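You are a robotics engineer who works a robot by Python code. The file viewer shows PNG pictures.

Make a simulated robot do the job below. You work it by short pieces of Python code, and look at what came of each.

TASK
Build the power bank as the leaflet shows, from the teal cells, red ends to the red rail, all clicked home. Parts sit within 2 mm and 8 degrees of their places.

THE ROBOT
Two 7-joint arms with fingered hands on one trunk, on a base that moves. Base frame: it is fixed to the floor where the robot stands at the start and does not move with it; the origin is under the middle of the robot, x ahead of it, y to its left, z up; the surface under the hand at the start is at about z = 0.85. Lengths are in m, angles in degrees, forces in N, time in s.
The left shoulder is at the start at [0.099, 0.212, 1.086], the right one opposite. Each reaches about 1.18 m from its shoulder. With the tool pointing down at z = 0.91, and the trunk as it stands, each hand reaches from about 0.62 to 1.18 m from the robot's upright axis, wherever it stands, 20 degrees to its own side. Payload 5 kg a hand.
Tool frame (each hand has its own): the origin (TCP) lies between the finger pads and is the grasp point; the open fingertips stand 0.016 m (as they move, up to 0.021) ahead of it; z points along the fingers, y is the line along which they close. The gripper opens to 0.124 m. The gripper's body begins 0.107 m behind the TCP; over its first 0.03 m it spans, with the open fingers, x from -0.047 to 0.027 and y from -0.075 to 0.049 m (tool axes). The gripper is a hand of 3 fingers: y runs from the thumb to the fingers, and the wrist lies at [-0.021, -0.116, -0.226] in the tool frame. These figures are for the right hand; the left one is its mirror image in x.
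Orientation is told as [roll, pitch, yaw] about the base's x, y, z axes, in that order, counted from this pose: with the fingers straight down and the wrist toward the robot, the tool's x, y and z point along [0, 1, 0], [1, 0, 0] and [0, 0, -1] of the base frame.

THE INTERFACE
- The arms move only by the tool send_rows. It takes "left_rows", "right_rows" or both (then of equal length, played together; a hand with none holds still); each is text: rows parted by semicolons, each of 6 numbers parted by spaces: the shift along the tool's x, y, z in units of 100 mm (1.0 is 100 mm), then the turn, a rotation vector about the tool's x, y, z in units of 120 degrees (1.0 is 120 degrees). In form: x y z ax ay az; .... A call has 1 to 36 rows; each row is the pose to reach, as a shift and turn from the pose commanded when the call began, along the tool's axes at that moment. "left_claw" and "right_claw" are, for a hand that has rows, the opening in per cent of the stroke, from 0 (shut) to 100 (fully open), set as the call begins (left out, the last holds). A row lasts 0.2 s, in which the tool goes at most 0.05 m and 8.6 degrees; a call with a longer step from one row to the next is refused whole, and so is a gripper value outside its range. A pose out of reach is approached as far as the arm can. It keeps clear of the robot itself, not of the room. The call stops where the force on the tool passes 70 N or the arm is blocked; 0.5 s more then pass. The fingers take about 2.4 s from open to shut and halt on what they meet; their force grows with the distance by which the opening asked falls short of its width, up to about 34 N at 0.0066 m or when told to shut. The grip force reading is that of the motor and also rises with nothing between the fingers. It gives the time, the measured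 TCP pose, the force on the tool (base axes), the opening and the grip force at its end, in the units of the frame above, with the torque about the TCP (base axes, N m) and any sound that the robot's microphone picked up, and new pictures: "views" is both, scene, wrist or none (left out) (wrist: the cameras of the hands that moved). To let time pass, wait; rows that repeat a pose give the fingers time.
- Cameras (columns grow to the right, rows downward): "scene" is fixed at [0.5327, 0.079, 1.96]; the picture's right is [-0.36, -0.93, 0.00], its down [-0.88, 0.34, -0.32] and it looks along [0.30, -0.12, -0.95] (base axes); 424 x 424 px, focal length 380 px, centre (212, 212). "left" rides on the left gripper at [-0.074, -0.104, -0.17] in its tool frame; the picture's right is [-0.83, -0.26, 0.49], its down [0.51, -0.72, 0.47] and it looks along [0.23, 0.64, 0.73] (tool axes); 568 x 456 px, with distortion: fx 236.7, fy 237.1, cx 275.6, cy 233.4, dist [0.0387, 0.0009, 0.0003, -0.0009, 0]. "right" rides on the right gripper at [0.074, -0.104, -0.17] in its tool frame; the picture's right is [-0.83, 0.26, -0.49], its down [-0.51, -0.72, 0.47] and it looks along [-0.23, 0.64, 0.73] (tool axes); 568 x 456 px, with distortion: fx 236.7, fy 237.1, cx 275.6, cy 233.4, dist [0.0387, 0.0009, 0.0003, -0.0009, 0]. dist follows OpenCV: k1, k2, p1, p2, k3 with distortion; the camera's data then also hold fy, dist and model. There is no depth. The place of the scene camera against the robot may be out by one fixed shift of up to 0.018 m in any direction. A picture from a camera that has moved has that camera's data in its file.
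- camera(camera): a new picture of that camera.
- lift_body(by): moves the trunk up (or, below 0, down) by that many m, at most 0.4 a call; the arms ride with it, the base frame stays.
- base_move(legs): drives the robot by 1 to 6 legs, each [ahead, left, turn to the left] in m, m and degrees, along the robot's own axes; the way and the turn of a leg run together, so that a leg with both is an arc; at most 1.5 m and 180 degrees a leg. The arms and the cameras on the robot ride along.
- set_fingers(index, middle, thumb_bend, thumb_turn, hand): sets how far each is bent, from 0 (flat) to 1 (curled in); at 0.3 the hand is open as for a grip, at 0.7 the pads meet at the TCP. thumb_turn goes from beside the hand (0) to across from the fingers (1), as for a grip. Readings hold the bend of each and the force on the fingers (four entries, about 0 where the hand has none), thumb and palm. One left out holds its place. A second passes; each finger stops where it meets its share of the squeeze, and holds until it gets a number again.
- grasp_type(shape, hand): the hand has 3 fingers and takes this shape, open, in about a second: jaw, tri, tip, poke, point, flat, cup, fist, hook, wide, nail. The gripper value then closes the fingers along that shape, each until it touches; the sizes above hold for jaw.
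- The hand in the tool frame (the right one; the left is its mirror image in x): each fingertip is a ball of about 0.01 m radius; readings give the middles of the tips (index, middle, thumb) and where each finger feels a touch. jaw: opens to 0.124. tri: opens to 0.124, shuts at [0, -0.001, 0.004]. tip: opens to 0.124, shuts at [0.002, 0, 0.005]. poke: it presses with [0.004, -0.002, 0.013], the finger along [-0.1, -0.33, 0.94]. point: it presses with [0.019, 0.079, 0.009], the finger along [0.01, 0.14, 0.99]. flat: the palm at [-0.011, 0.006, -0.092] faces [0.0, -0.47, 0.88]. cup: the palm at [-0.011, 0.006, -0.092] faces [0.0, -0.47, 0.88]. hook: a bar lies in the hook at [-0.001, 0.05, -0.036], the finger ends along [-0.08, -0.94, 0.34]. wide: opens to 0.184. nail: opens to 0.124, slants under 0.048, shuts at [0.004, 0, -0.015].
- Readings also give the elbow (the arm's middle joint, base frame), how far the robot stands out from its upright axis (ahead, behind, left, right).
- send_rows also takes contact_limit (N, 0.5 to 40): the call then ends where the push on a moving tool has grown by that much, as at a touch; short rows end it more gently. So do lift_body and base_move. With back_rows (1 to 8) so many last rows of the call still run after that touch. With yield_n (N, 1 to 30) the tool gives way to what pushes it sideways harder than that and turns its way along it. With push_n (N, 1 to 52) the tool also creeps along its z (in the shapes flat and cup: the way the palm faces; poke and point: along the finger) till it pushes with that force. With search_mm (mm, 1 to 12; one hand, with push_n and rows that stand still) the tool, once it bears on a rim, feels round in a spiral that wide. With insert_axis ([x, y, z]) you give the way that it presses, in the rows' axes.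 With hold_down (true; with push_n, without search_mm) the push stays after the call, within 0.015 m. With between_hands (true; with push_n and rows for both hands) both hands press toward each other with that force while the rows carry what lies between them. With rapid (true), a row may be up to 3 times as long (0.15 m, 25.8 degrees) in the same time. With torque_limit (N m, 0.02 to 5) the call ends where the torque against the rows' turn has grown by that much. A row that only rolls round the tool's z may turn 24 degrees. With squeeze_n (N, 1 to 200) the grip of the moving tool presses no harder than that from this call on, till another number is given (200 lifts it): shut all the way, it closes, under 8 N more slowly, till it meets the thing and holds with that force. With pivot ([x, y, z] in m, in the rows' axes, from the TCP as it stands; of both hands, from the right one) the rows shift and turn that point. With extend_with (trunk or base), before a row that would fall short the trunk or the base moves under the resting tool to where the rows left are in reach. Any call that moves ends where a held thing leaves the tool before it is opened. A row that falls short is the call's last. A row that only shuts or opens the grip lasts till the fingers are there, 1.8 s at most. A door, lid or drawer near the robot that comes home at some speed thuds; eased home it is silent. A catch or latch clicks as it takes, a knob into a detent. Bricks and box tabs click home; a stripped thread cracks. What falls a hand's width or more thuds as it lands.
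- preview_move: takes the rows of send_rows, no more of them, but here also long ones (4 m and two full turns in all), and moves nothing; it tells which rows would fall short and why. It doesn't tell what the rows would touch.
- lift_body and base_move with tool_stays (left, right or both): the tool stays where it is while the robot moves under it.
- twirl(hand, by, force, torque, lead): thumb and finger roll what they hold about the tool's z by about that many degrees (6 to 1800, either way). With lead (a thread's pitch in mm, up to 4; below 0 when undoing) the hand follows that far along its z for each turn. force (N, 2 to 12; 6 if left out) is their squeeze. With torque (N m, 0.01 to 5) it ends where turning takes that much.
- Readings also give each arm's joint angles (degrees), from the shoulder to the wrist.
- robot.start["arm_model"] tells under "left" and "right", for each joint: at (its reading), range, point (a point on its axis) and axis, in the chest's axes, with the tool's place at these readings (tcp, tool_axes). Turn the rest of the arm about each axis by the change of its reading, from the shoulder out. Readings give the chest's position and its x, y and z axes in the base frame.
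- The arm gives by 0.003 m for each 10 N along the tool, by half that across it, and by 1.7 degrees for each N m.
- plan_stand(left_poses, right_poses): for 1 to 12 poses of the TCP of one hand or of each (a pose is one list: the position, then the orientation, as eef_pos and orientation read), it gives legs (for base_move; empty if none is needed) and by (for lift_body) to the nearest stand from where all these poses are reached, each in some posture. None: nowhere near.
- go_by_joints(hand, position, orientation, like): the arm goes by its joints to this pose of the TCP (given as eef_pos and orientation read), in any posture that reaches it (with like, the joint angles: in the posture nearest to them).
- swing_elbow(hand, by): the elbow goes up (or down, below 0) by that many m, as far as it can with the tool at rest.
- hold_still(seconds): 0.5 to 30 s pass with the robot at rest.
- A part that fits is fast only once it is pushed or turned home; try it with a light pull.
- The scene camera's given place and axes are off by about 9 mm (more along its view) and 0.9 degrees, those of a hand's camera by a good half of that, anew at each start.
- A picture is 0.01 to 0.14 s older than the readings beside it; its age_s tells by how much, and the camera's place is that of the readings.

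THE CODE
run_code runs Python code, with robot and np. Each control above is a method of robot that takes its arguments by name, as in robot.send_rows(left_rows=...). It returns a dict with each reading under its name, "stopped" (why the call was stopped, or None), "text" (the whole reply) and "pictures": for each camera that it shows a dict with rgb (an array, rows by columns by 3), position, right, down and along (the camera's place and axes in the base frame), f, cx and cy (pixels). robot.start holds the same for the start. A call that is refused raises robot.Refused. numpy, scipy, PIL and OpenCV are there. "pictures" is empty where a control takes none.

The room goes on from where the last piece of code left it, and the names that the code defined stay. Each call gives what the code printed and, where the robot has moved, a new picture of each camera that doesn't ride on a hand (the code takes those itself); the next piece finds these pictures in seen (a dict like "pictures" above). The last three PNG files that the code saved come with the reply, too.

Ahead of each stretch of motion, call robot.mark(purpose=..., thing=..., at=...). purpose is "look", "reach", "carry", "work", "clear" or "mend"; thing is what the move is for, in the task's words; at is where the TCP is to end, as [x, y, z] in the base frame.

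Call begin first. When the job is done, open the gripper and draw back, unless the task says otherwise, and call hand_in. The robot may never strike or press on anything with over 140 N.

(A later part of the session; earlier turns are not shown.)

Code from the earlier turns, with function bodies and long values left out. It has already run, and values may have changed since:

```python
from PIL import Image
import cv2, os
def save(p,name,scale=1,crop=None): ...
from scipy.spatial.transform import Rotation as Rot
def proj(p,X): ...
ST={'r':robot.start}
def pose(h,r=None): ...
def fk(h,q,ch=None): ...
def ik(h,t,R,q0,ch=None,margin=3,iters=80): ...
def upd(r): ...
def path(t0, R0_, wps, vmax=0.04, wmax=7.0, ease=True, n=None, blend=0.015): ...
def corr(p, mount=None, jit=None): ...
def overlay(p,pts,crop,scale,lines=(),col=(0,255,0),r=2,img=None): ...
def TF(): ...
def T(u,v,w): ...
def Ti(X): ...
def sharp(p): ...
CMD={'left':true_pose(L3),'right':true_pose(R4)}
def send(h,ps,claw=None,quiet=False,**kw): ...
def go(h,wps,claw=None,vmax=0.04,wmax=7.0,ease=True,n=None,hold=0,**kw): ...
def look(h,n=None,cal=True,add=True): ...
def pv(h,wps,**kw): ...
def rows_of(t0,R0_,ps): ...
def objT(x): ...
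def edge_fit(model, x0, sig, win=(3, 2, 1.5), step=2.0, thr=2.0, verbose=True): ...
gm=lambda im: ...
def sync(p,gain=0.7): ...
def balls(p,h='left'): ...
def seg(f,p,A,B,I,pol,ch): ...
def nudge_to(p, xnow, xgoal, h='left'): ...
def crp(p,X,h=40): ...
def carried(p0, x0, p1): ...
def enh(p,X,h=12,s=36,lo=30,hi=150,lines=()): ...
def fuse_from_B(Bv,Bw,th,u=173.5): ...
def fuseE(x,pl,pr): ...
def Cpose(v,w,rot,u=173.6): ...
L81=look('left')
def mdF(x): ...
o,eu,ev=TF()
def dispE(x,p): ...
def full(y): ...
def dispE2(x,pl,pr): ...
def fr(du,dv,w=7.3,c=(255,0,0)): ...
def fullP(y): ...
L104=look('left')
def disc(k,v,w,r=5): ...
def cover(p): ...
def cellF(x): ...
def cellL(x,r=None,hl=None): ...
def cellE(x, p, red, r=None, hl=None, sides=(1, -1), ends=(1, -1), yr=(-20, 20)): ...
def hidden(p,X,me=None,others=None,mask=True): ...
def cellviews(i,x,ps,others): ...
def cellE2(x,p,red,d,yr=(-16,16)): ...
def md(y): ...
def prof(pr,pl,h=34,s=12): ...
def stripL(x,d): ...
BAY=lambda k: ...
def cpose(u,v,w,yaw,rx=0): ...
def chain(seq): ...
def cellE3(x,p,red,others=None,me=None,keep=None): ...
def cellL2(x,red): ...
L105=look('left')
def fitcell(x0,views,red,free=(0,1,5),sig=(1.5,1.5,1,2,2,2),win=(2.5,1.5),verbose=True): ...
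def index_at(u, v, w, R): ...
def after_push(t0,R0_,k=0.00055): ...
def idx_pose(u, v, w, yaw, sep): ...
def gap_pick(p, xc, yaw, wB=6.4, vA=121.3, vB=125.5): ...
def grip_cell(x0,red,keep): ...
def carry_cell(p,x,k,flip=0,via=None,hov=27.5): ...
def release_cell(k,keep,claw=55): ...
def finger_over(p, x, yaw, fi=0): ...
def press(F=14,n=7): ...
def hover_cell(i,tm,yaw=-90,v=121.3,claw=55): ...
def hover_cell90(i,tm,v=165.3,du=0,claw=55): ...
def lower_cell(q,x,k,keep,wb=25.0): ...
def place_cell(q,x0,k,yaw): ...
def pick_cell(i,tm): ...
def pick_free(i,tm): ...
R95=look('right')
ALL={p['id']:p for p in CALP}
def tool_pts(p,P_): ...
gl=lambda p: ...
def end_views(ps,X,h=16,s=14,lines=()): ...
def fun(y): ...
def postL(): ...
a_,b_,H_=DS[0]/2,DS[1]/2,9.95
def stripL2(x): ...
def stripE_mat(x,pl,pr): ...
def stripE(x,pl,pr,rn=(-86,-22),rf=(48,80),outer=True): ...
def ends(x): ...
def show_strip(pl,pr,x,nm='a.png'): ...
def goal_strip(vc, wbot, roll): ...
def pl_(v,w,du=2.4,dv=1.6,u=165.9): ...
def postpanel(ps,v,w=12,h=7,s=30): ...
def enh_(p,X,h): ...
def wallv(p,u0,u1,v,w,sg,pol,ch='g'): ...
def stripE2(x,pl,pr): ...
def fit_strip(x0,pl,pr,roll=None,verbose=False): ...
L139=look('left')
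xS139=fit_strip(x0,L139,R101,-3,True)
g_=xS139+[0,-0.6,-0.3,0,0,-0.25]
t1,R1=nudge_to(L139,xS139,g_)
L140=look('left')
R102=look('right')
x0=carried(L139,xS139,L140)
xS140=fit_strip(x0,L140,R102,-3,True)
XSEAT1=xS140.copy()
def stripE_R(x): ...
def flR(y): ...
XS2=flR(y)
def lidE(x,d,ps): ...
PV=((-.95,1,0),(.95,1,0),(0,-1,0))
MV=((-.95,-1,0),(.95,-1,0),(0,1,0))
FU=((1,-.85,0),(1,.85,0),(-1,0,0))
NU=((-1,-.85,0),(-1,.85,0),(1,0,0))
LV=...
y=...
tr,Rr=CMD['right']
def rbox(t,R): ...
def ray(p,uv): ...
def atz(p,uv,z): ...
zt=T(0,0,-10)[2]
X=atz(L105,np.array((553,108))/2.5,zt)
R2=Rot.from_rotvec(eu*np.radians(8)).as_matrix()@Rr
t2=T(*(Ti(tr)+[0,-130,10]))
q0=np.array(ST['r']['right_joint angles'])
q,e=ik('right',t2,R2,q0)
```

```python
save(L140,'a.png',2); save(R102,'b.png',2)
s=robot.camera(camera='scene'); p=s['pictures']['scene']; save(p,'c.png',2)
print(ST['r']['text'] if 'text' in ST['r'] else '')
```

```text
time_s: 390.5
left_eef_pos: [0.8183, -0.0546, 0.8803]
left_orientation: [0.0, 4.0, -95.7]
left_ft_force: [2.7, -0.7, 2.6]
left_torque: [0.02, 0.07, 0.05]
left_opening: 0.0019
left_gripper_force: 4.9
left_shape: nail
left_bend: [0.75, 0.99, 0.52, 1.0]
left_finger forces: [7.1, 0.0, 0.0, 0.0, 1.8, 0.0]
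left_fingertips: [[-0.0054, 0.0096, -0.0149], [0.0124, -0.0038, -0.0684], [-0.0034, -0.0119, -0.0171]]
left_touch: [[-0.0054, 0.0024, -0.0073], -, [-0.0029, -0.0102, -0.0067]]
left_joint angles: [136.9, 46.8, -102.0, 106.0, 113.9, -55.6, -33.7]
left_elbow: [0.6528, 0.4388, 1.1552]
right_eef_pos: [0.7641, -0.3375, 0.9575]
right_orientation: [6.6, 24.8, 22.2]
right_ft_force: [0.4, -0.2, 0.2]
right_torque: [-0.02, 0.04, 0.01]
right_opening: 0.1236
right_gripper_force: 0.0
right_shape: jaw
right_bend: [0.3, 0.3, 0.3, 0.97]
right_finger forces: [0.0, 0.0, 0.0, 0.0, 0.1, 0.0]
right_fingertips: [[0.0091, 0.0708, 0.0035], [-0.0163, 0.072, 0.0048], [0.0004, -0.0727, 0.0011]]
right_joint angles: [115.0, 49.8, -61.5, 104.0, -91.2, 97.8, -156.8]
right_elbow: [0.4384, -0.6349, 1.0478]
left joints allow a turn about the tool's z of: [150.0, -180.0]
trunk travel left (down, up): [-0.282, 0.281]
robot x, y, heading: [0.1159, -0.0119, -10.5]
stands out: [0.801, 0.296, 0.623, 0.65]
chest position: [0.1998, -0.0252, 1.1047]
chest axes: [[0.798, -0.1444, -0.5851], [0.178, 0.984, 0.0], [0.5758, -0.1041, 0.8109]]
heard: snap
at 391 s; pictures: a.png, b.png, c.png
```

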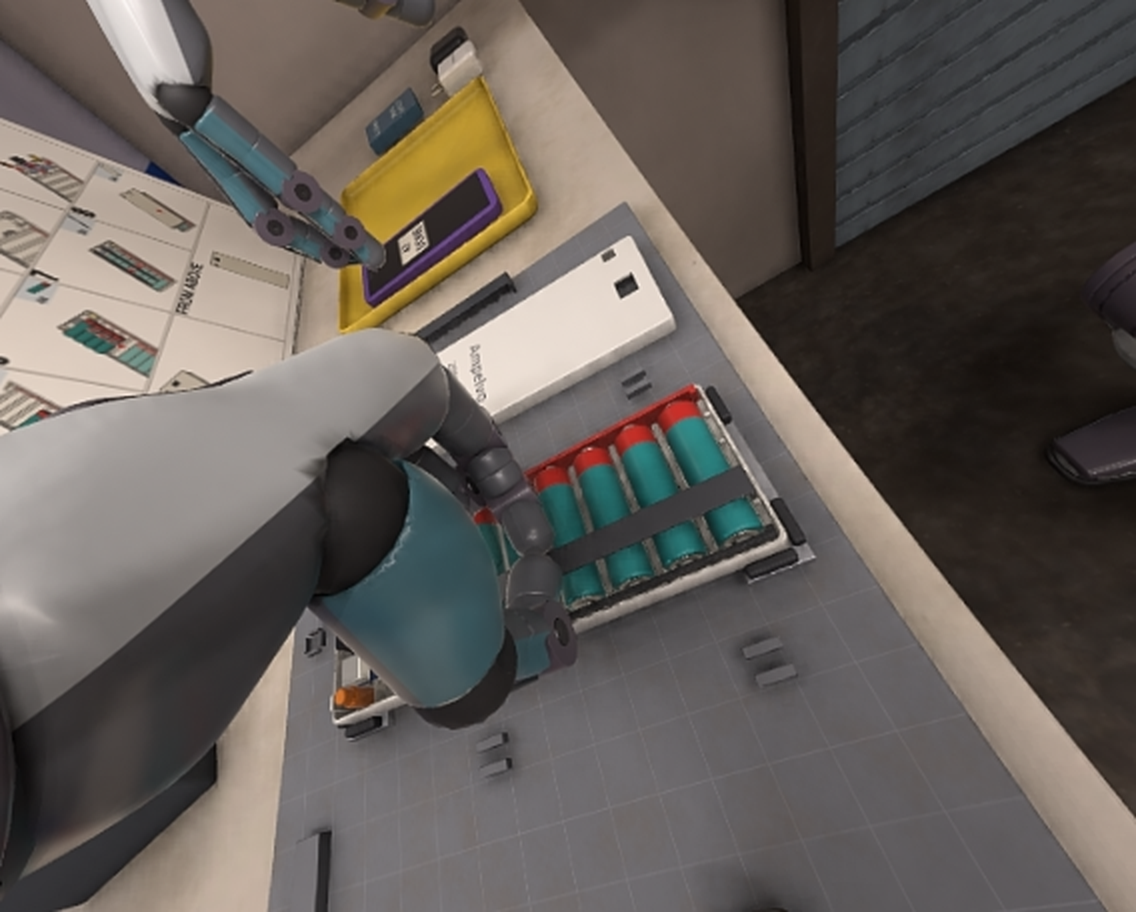

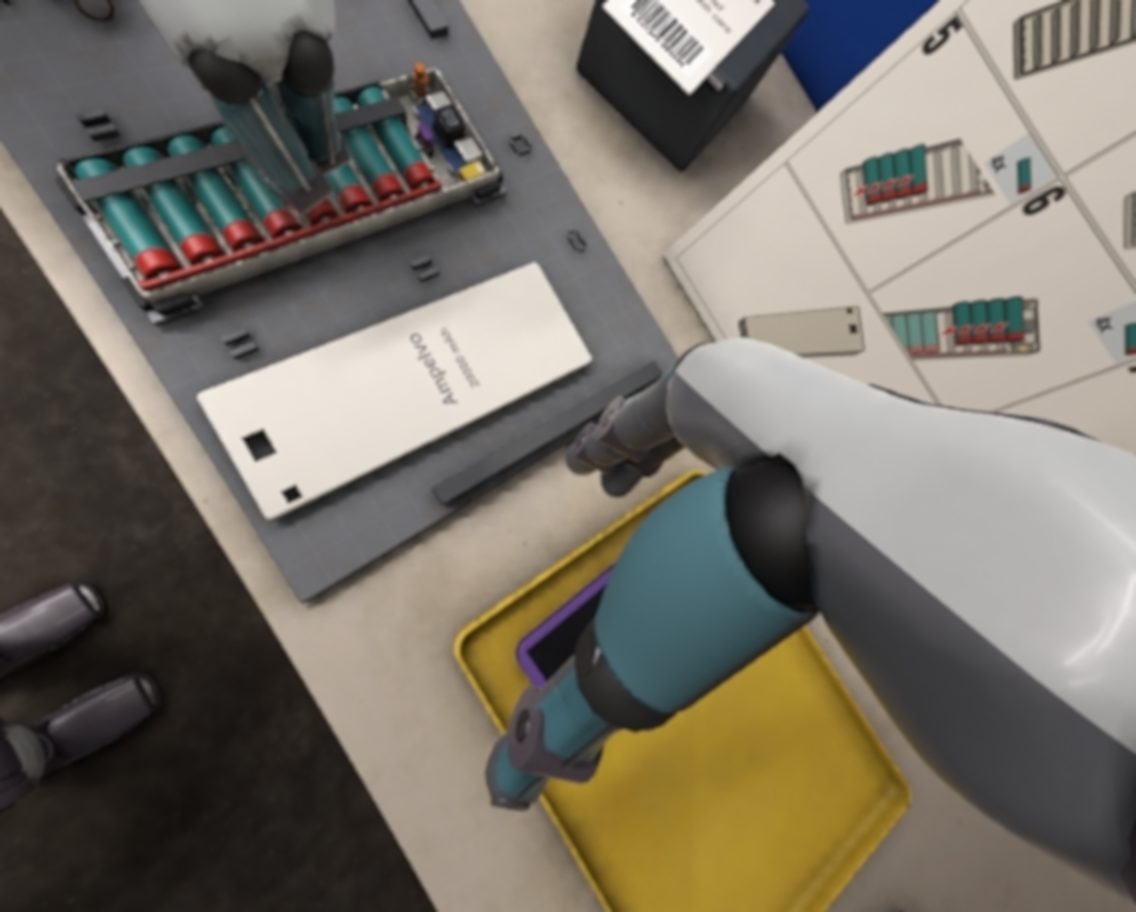

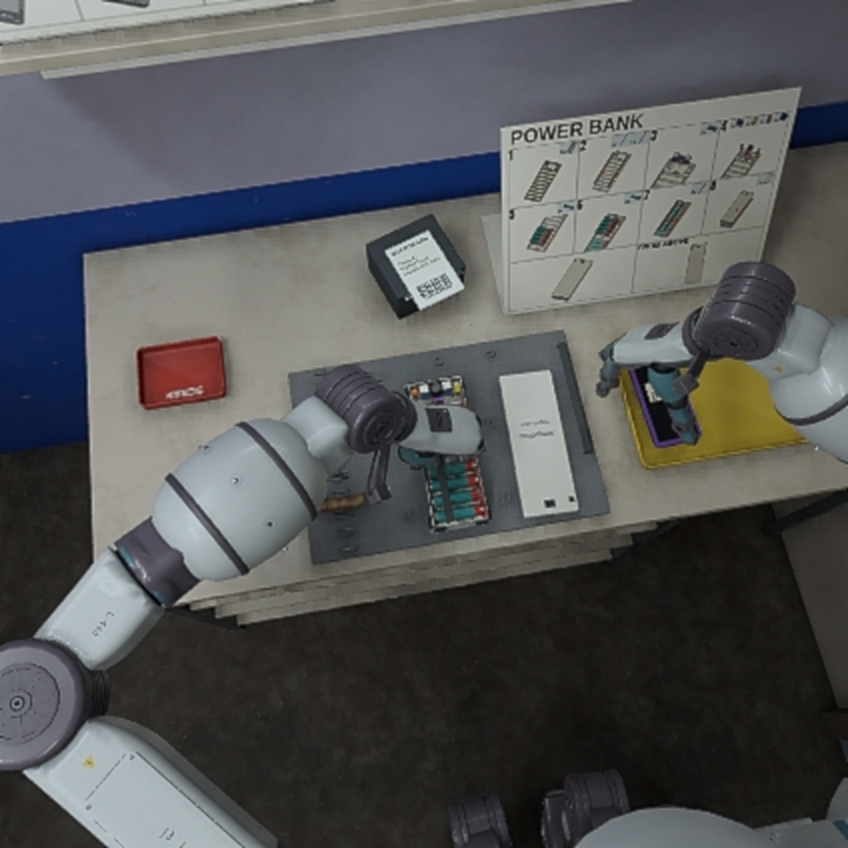

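```python
def send2(pl_,pr_,lclaw=None,rclaw=None,**kw):
    n=max(len(pl_),len(pr_)); pl_=pl_+[pl_[-1]]*(n-len(pl_)); pr_=pr_+[pr_[-1]]*(n-len(pr_))
    a={'left_rows':rows_of(*CMD['left'],pl_),'right_rows':rows_of(*CMD['right'],pr_)}
    if lclaw is not None: a['left_claw']=lclaw
    if rclaw is not None: a['right_claw']=rclaw
    r=upd(robot.send_rows(**a,**kw))
    for h,ps in (('left',pl_),('right',pr_)):
        CMD[h]=pose(h) if r['stopped'] else (ps[-1][0].copy(),ps[-1][1].copy())
        print('t',r['time_s'],'stop:',r['stopped'],'|',h,'T',np.round(Ti(r[h+'_eef_pos']),1),r[h+'_orientation'],'F',r[h+'_ft_force'],'open',r[h+'_opening'],r[h+'_finger forces'])
    print([l for l in r['text'].split('\n') if 'heard' in l or 'short' in l])
    return r
o,eu,ev=TF()
tr,Rr=CMD['right']; t2=T(*(Ti(tr)+np.array([0,-140,10]))); R2=Rot.from_rotvec(eu*np.radians(8)).as_matrix()@Rr
tl,Rl=CMD['left']
psr=path(tr,Rr,[(t2,R2)],0.022,7.0,True,None)
psl=[(tl,Rl)]*4+path(tl,Rl,[(tl+np.array([0,0,0.006]),Rl,0.004),(tl+np.array([0,0,0.035]),Rl,0.015)],0.04,7,True,None)
print(len(psl),len(psr))
pr=robot.preview_move(left_rows=rows_of(tl,Rl,(psl+[psl[-1]]*9)[:max(len(psl),len(psr))]),right_rows=rows_of(tr,Rr,(psr+[psr[-1]]*9)[:max(len(psl),len(psr))])); print(pr['text'][:300])
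if 'every row is in reach' in pr['text']:
    robot.mark(purpose='clear',thing='left strip',at=[float(a) for a in psl[-1][0]])
    r=send2(psl,psr,lclaw=16)
    L141=look('left'); R103=look('right'); save(L141,'a.png',2); save(R103,'b.png',2)
```

```text
9 8
every row is in reach
left fingertips at the last pose, as now bent (base frame): [[0.809, -0.063, 0.929], [0.829, -0.056, 0.983], [0.815, -0.043, 0.933]]
right fingertips at the last pose, as now bent (base frame): [[0.795, -0.439, 0.941], [0.804, -0.461, 0.934], [0.678, -0.504, 0.99]]
t 392.9 stop: None | left T [80.7 11.1 47. ] [0.0, 4.0, -95.8] F [-0.4, -0.9, -0.4] open 0.0211 [0.0, 0.1, 0.1, 0.0, 0.0, 0.0]
t 392.9 stop: None | right T [  81.  -416.1   99.2] [14.0, 20.2, 25.1] F [0.3, -0.8, -0.1] open 0.1237 [0.1, 0.1, 0.1, 0.1, 0.0, 0.0]
[]
pic 289 left 102 0 med 0.09 jit [0.03 1.02 1.06] [-0.02 -0.02  0.02] sd [0.05 0.05 0.07] | T [80.28 12.22 46.74] [  0.02   3.94 -95.74] | true-cmd [-0.53  0.37 -1.23] [-0.   -0.04  0.04]
pic 290 right 68 0 med 0.14 jit [ 0.03 -1.11  0.21] [-0.11 -0.18  0.04] sd [0.23 0.17 0.37] | T [  81.35 -416.85   99.83] [13.78 20.09 25.04] | true-cmd [ 0.63 -0.19  0.45] [ 0.07 -0.15  0.05]
at 393 s; pictures: scene, a.png, b.png
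```

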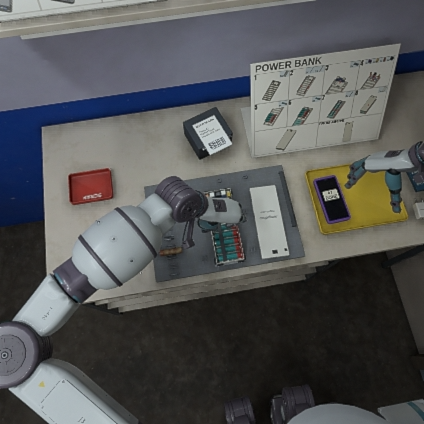

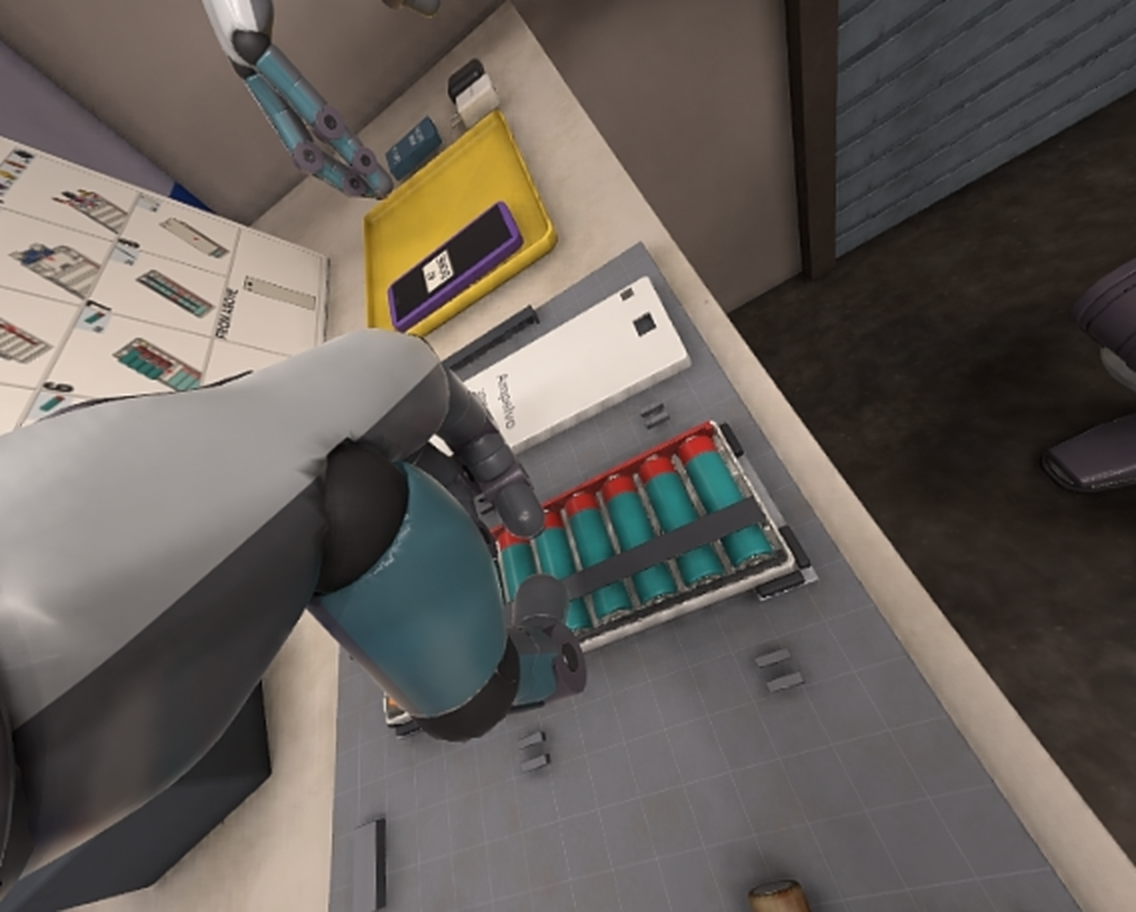

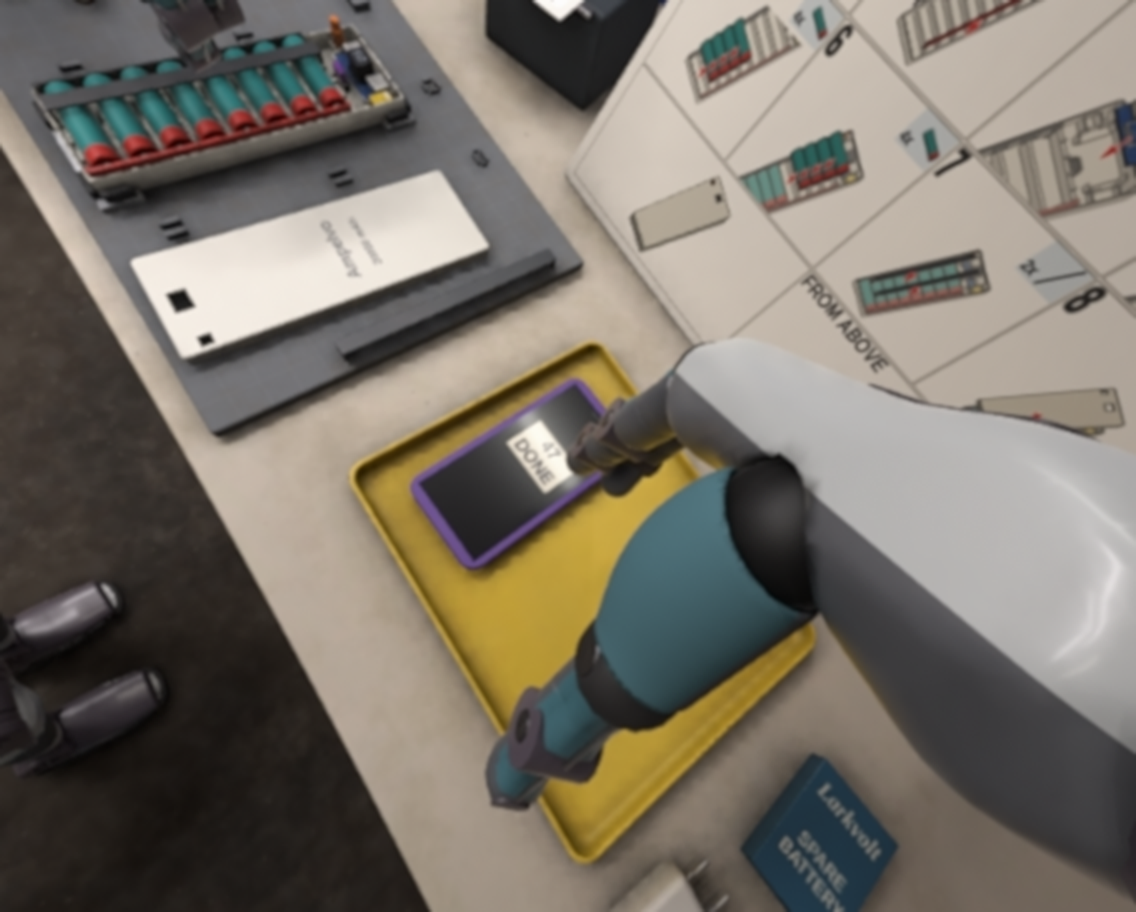

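```python
f=objT(XS2)
Ls=stripL2(XS2)
P_=[(L141,f((-70,0,-4))),(R103,f((-70,0,-4))),(R103,f((70,0,-4))),(R102,f((-70,0,-4)))]
Image.fromarray(np.vstack([np.hstack([overlay(corr(p),[],crp(p,X,24),9,L_,img=gm(sharp(p))) for p,X in P_]) for L_ in (Ls,[])])).save('a.png')
show_strip(L141,R103,XSEAT1,'b.png')
```

```text
at 393 s; pictures: a.png, b.png
```

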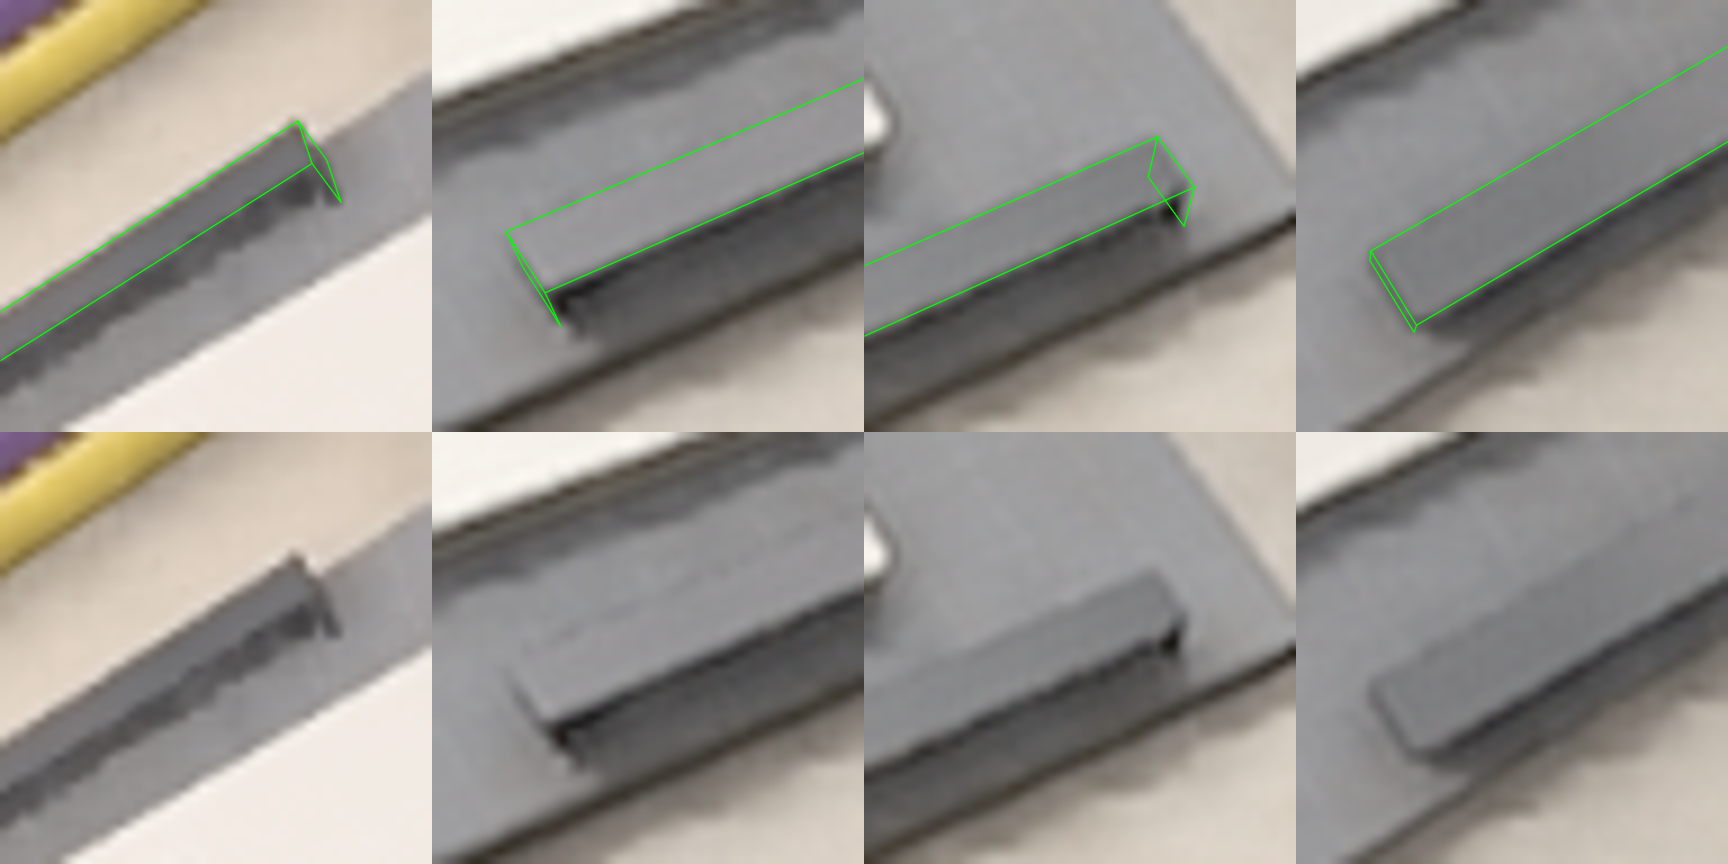

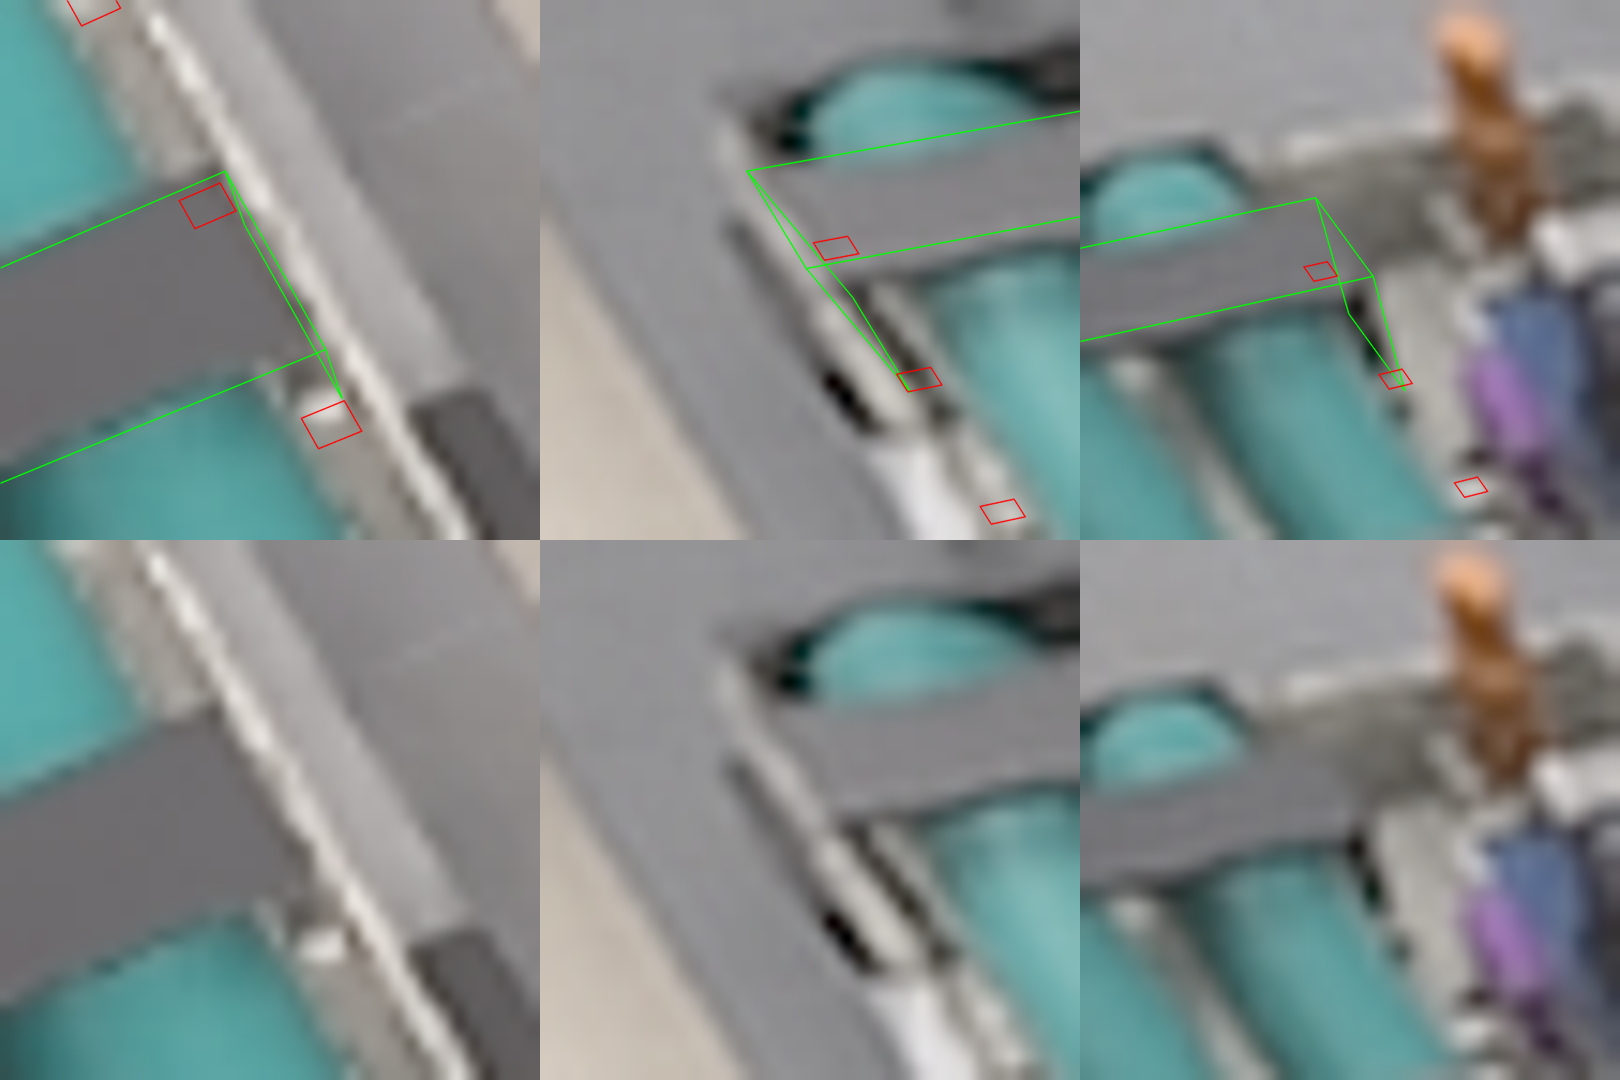

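```python
Rl=CMD['left'][1]
Rs2=Rot.from_rotvec(eu*np.radians(2)).as_matrix()@Rl
GS=np.array([-3.6,-0.3,-8.7])/1000
tg=T(*XS2[:3])-Rs2@GS; print(Ti(tg))
th=tg+np.array([0,0,0.014])
wps=[(tg+np.array([0,0,0.045])+ev*0.03,Rs2),(th,Rs2,0.025)]
if pv('left',wps):
    robot.mark(purpose='reach',thing='right strip',at=[float(a) for a in tg])
    r=go('left',wps,hold=1)
    L142=look('left'); R104=look('right'); save(L142,'a.png',2); save(R104,'b.png',2); print(np.round(Ti(balls(L142)),1))
```

```text
[ 152.4754 -207.4639   -6.7255]
8 every row is in reach
t 394.9 stop: None | left T [ 153.  -209.9    4.9] z 0.8725 [0.3, 6.1, -95.8] F [-1.0, -0.7, -0.1] open 0.0211 g 0.1 [0.1, 0.0, 0.1, 0.1, 0.0, 0.0]
pic 291 left 21 0 med 0.04 jit [0.02 1.06 0.5 ] [0.02 0.04 0.04] sd [0.09 0.06 0.13] | T [ 152.81 -208.41    5.59] [  0.28   6.13 -95.78] | true-cmd [ 0.33 -0.95 -1.68] [ 0.18 -0.15 -0.03]
pic 292 right 39 0 med 0.13 jit [ 0.45 -0.74 -0.1 ] [-0.19 -0.27  0.12] sd [0.24 0.23 0.45] | T [  81.85 -416.79   99.2 ] [13.66 20.06 25.1 ] | true-cmd [ 1.14 -0.12 -0.17] [-0.02 -0.23  0.15]
[[ 149.7 -232.5   16.4]
 [ 165.8 -210.8   63.2]
 [ 149.4 -190.9   21.8]]
at 395 s; pictures: scene, a.png, b.png
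```

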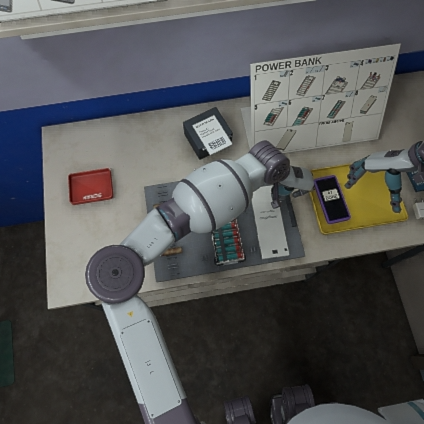

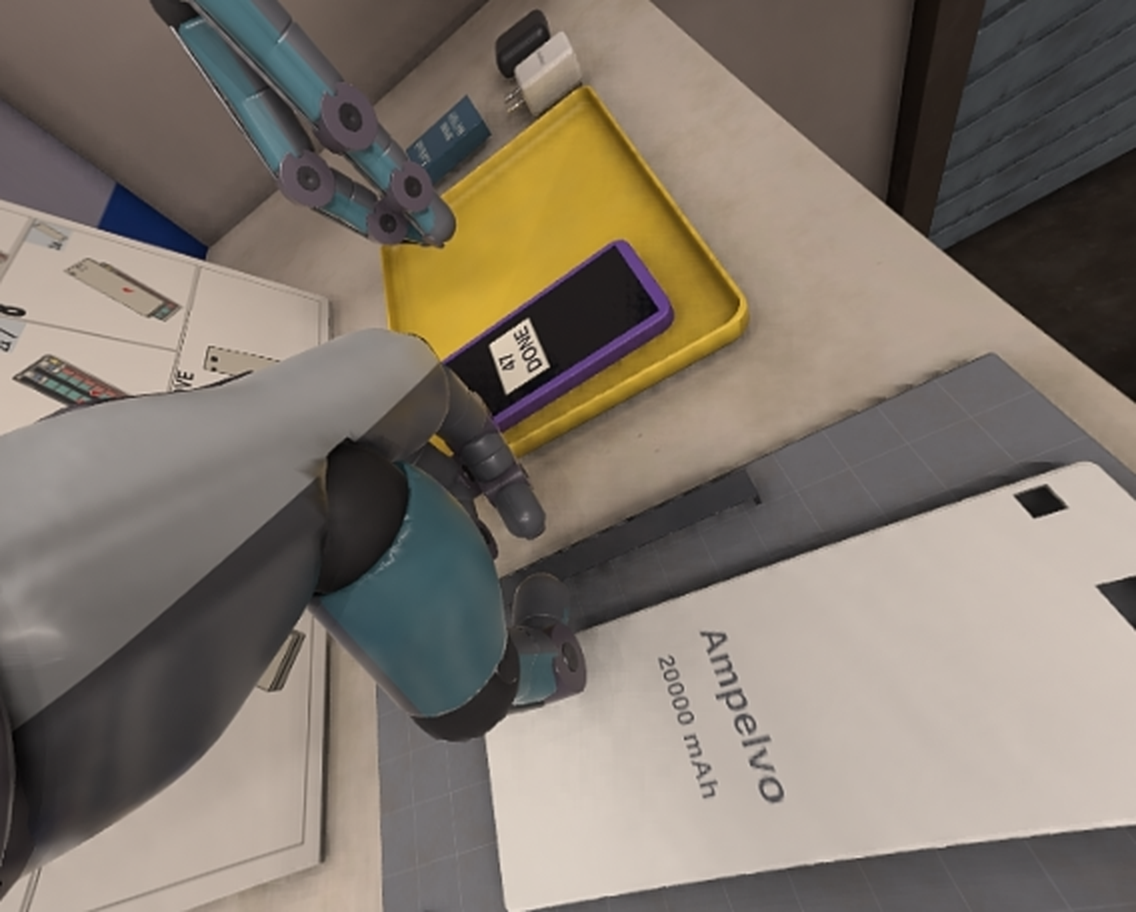

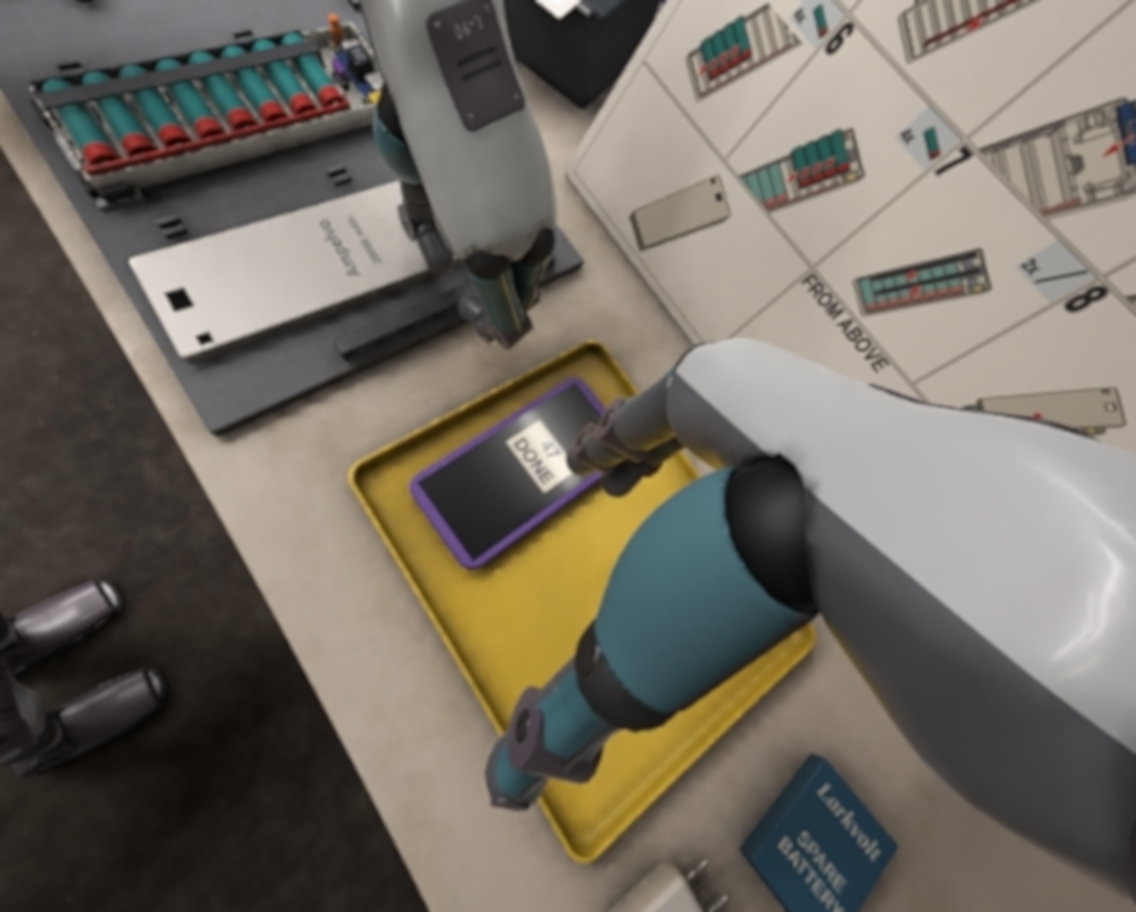

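```python
f=objT(XS2)
Ls=stripL2(XS2)
P_=[(L142,f((-75,0,-4))),(L142,f((-20,0,-4))),(R104,f((-20,0,0)))]
Image.fromarray(np.vstack([np.hstack([overlay(corr(p),[],crp(p,X,30),9,L_,img=gm(sharp(p))) for p,X in P_]) for L_ in (Ls,[])])).save('a.png')
print(ST['r']['left_fingertips'])
```

```text
[[-0.0057, 0.021, -0.014], [0.0123, -0.0042, -0.0583], [-0.0026, -0.0209, -0.0149]]
at 395 s; pictures: a.png
```

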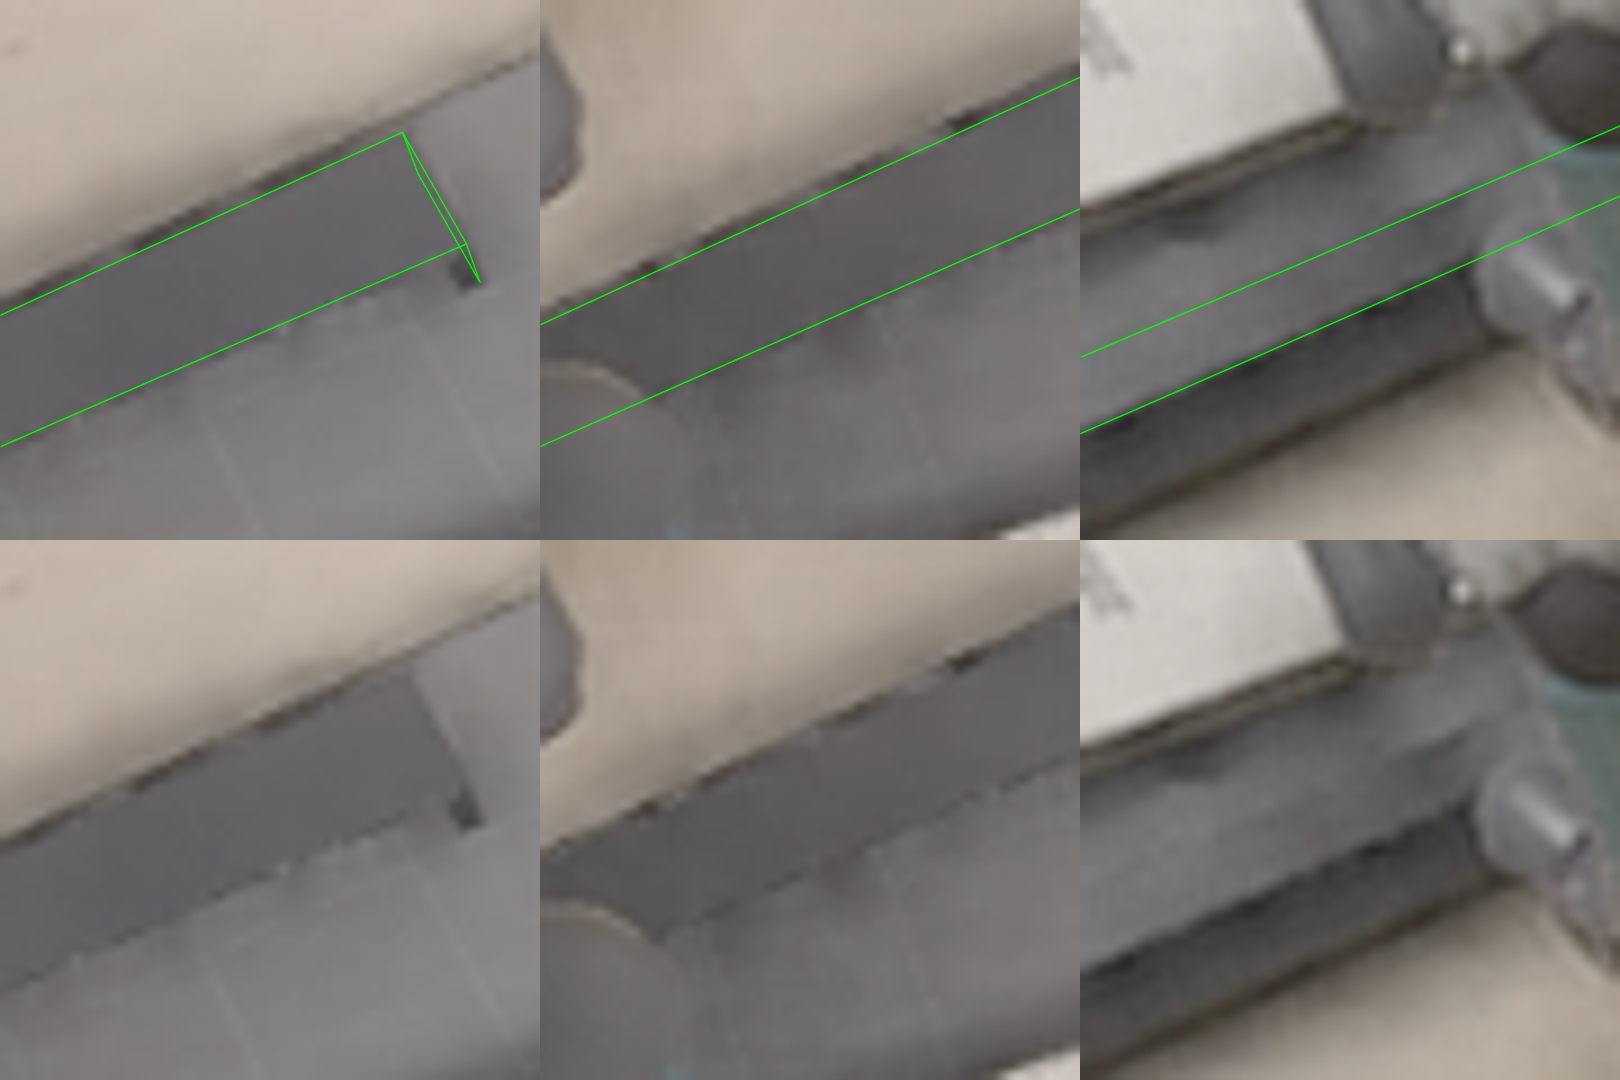

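```python
sync(L142,0.7)
tg=T(152.5,-207.3,-7.3)
r=go('left',[(tg,Rs2,0.004)],hold=1,contact_limit=4)
L143=look('left'); print(np.round(Ti(balls(L143)),1), r['left_touch'])
```

```text
t 396.4 stop: None | left T [ 150.7 -206.7   -6.7] z 0.8609 [0.5, 5.9, -95.8] F [-0.1, -0.7, -0.2] open 0.0211 g 0.1 [0.1, 0.0, 0.1, 0.0, 0.0, 0.0]
pic 293 left 23 0 med 0.04 jit [1.59 0.43 0.36] [0.02 0.02 0.02] sd [0.09 0.05 0.11] | T [ 152.28 -206.3    -6.25] [  0.44   5.93 -95.76] | true-cmd [-0.22  1.    1.05] [-0.03 -0.29 -0.03]
Traceback (most recent call last):
  File "code257", line 4, in <module>
    L143=look('left'); print(np.round(Ti(balls(L143)),1), r['left_touch'])
                                                          ~^^^^^^^^^^^^^^
KeyError: 'left_touch'
at 396 s; pictures: scene
```

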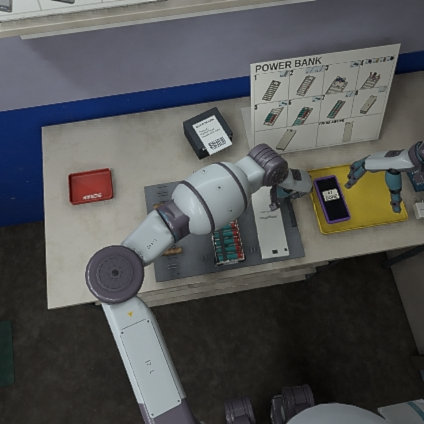

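```python
r=send('left',[CMD['left']]*4,claw=0,squeeze_n=5)
print(r['left_fingertips'])
L144=look('left'); R105=look('right')
f=objT(XS2)
Ls=stripL2(XS2)
P_=[(L144,f((-75,0,-4))),(L144,f((-20,0,-4))),(R105,f((-70,0,0)))]
Image.fromarray(np.vstack([np.hstack([overlay(corr(p),[],crp(p,X,30),9,L_,img=gm(sharp(p))) for p,X in P_]) for L_ in (Ls,[])])).save('a.png')
```

```text
t 398.3 stop: None | left T [ 151.4 -206.7   -5.7] z 0.8619 [0.5, 5.9, -95.8] F [1.3, -0.7, 1.5] open 0.0025 g 5.0 [4.5, 0.0, 0.1, 0.0, 6.2, 0.1]
   > left_mean force: [0.27, -0.26, 1.22]
   > left_touch: [[-0.0061, 0.0019, -0.0103], -, [-0.0059, -0.0091, -0.0073]]
   > right_mean force: [-0.2, -0.08, -0.05]
[[-0.0062, 0.0084, -0.014], [0.0133, -0.0041, -0.0681], [-0.0032, -0.0154, -0.0177]]
pic 294 left 23 0 med 0.04 jit [1.06 0.31 0.8 ] [0.02 0.05 0.06] sd [0.09 0.05 0.11] | T [ 152.33 -206.36   -5.52] [  0.43   5.96 -95.78] | true-cmd [-0.17  0.94  1.78] [-0.   -0.29 -0.04]
pic 295 right 31 0 med 0.14 jit [ 0.61 -0.71 -0.61] [-0.09 -0.05  0.07] sd [0.27 0.27 0.51] | T [  81.68 -416.63   99.01] [13.85 20.21 25.1 ] | true-cmd [ 0.96  0.04 -0.37] [ 0.08 -0.02  0.08]
at 398 s; pictures: scene, a.png
```

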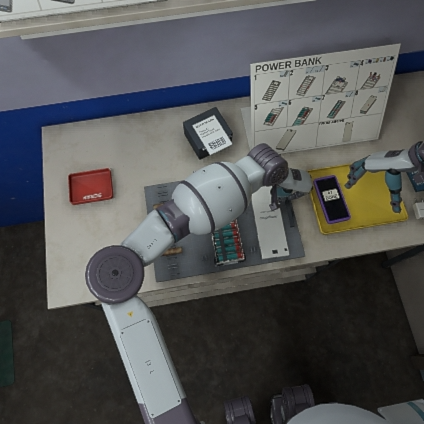

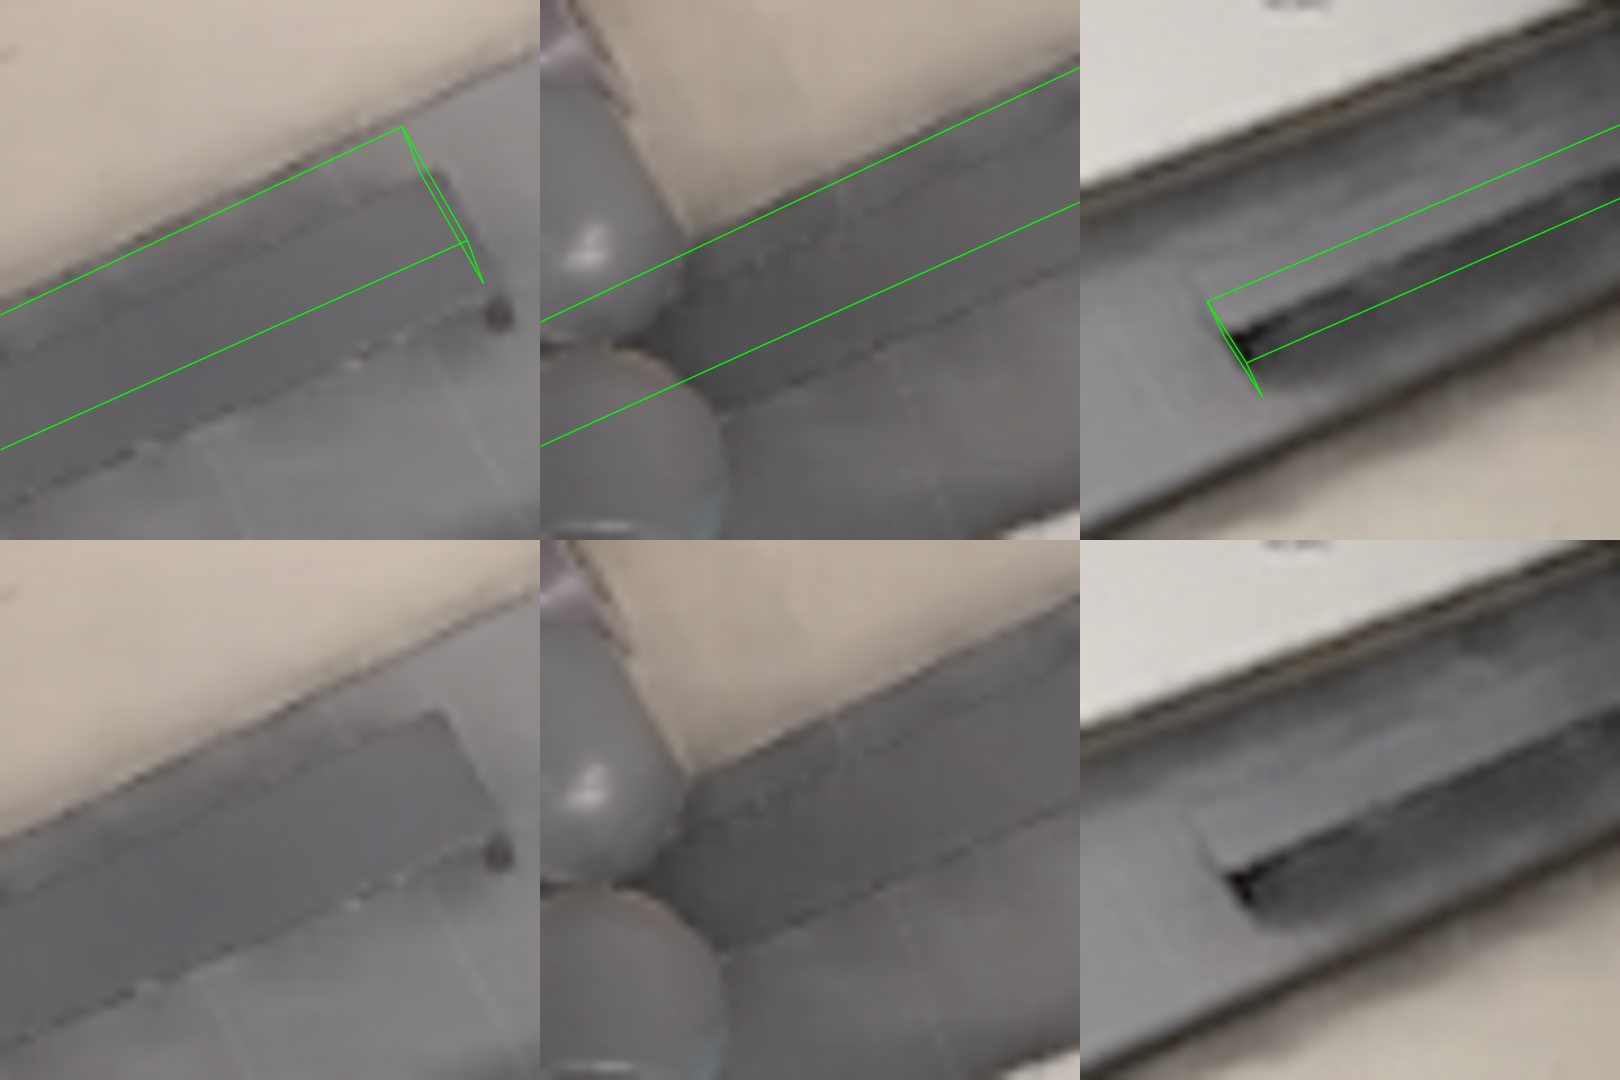

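```python
t0,R0_=CMD['left']
tseat=T(80.7,-17.8,12.4)
wps=[(t0+np.array([0,0,0.012]),Rs2,0.006),(T(150,-200,25),Rs2,0.015),(T(81,-60,40),Rs2,0.028),(T(80.7,-18.5,36),Rs2,0.02),(T(80.7,-17.8,24),Rs2,0.008)]
if pv('left',wps):
    robot.mark(purpose='carry',thing='right strip',at=[float(a) for a in tseat])
    r=go('left',wps,hold=1)
    print(r['left_fingertips'])
    L145=look('left'); R106=look('right'); save(L145,'b.png',2)
    x0=carried(L144,np.r_[148.4,-203.8,2,0,0,0],L145); print(x0)
    show_strip(L145,R106,x0,'a.png')
```

```text
14 every row is in reach
t 399.7 stop: stopped in row 5 (left hand): the held thing left the tool; the commanded pose is now the measured one | left T [ 151.7 -202.    15.2] z 0.8828 [0.5, 5.9, -95.8] F [-1.1, -0.1, -1.2] open 0.0 g 4.4 [0.1, 0.0, 0.0, 0.0, 0.1, 0.1]
   > stopped in row 5 (left hand): the held thing left the tool; the commanded pose is now the measured one
[[-0.0071, 0.0059, -0.015], [0.0134, -0.0028, -0.0683], [-0.0025, -0.0104, -0.0181]]
pic 296 left 29 0 med 0.17 jit [1.12 0.21 0.06] [-0.13 -0.19  0.13] sd [0.07 0.07 0.13] | T [ 152.03 -202.2    15.25] [  0.58   5.87 -95.67] | true-cmd [ 0.35 -0.19  0.05] [-0.04 -0.08  0.12]
pic 297 right 39 0 med 0.13 jit [ 0.76 -0.94 -0.02] [-0.08 -0.09  0.1 ] sd [0.24 0.22 0.4 ] | T [  82.54 -417.51   98.61] [13.82 20.17 25.11] | true-cmd [ 1.83 -0.84 -0.76] [ 0.08 -0.07  0.1 ]
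[ 148.0744 -199.6381   22.7515   -0.0764   -0.1575    0.0934]
at 400 s; pictures: scene, b.png, a.png
```

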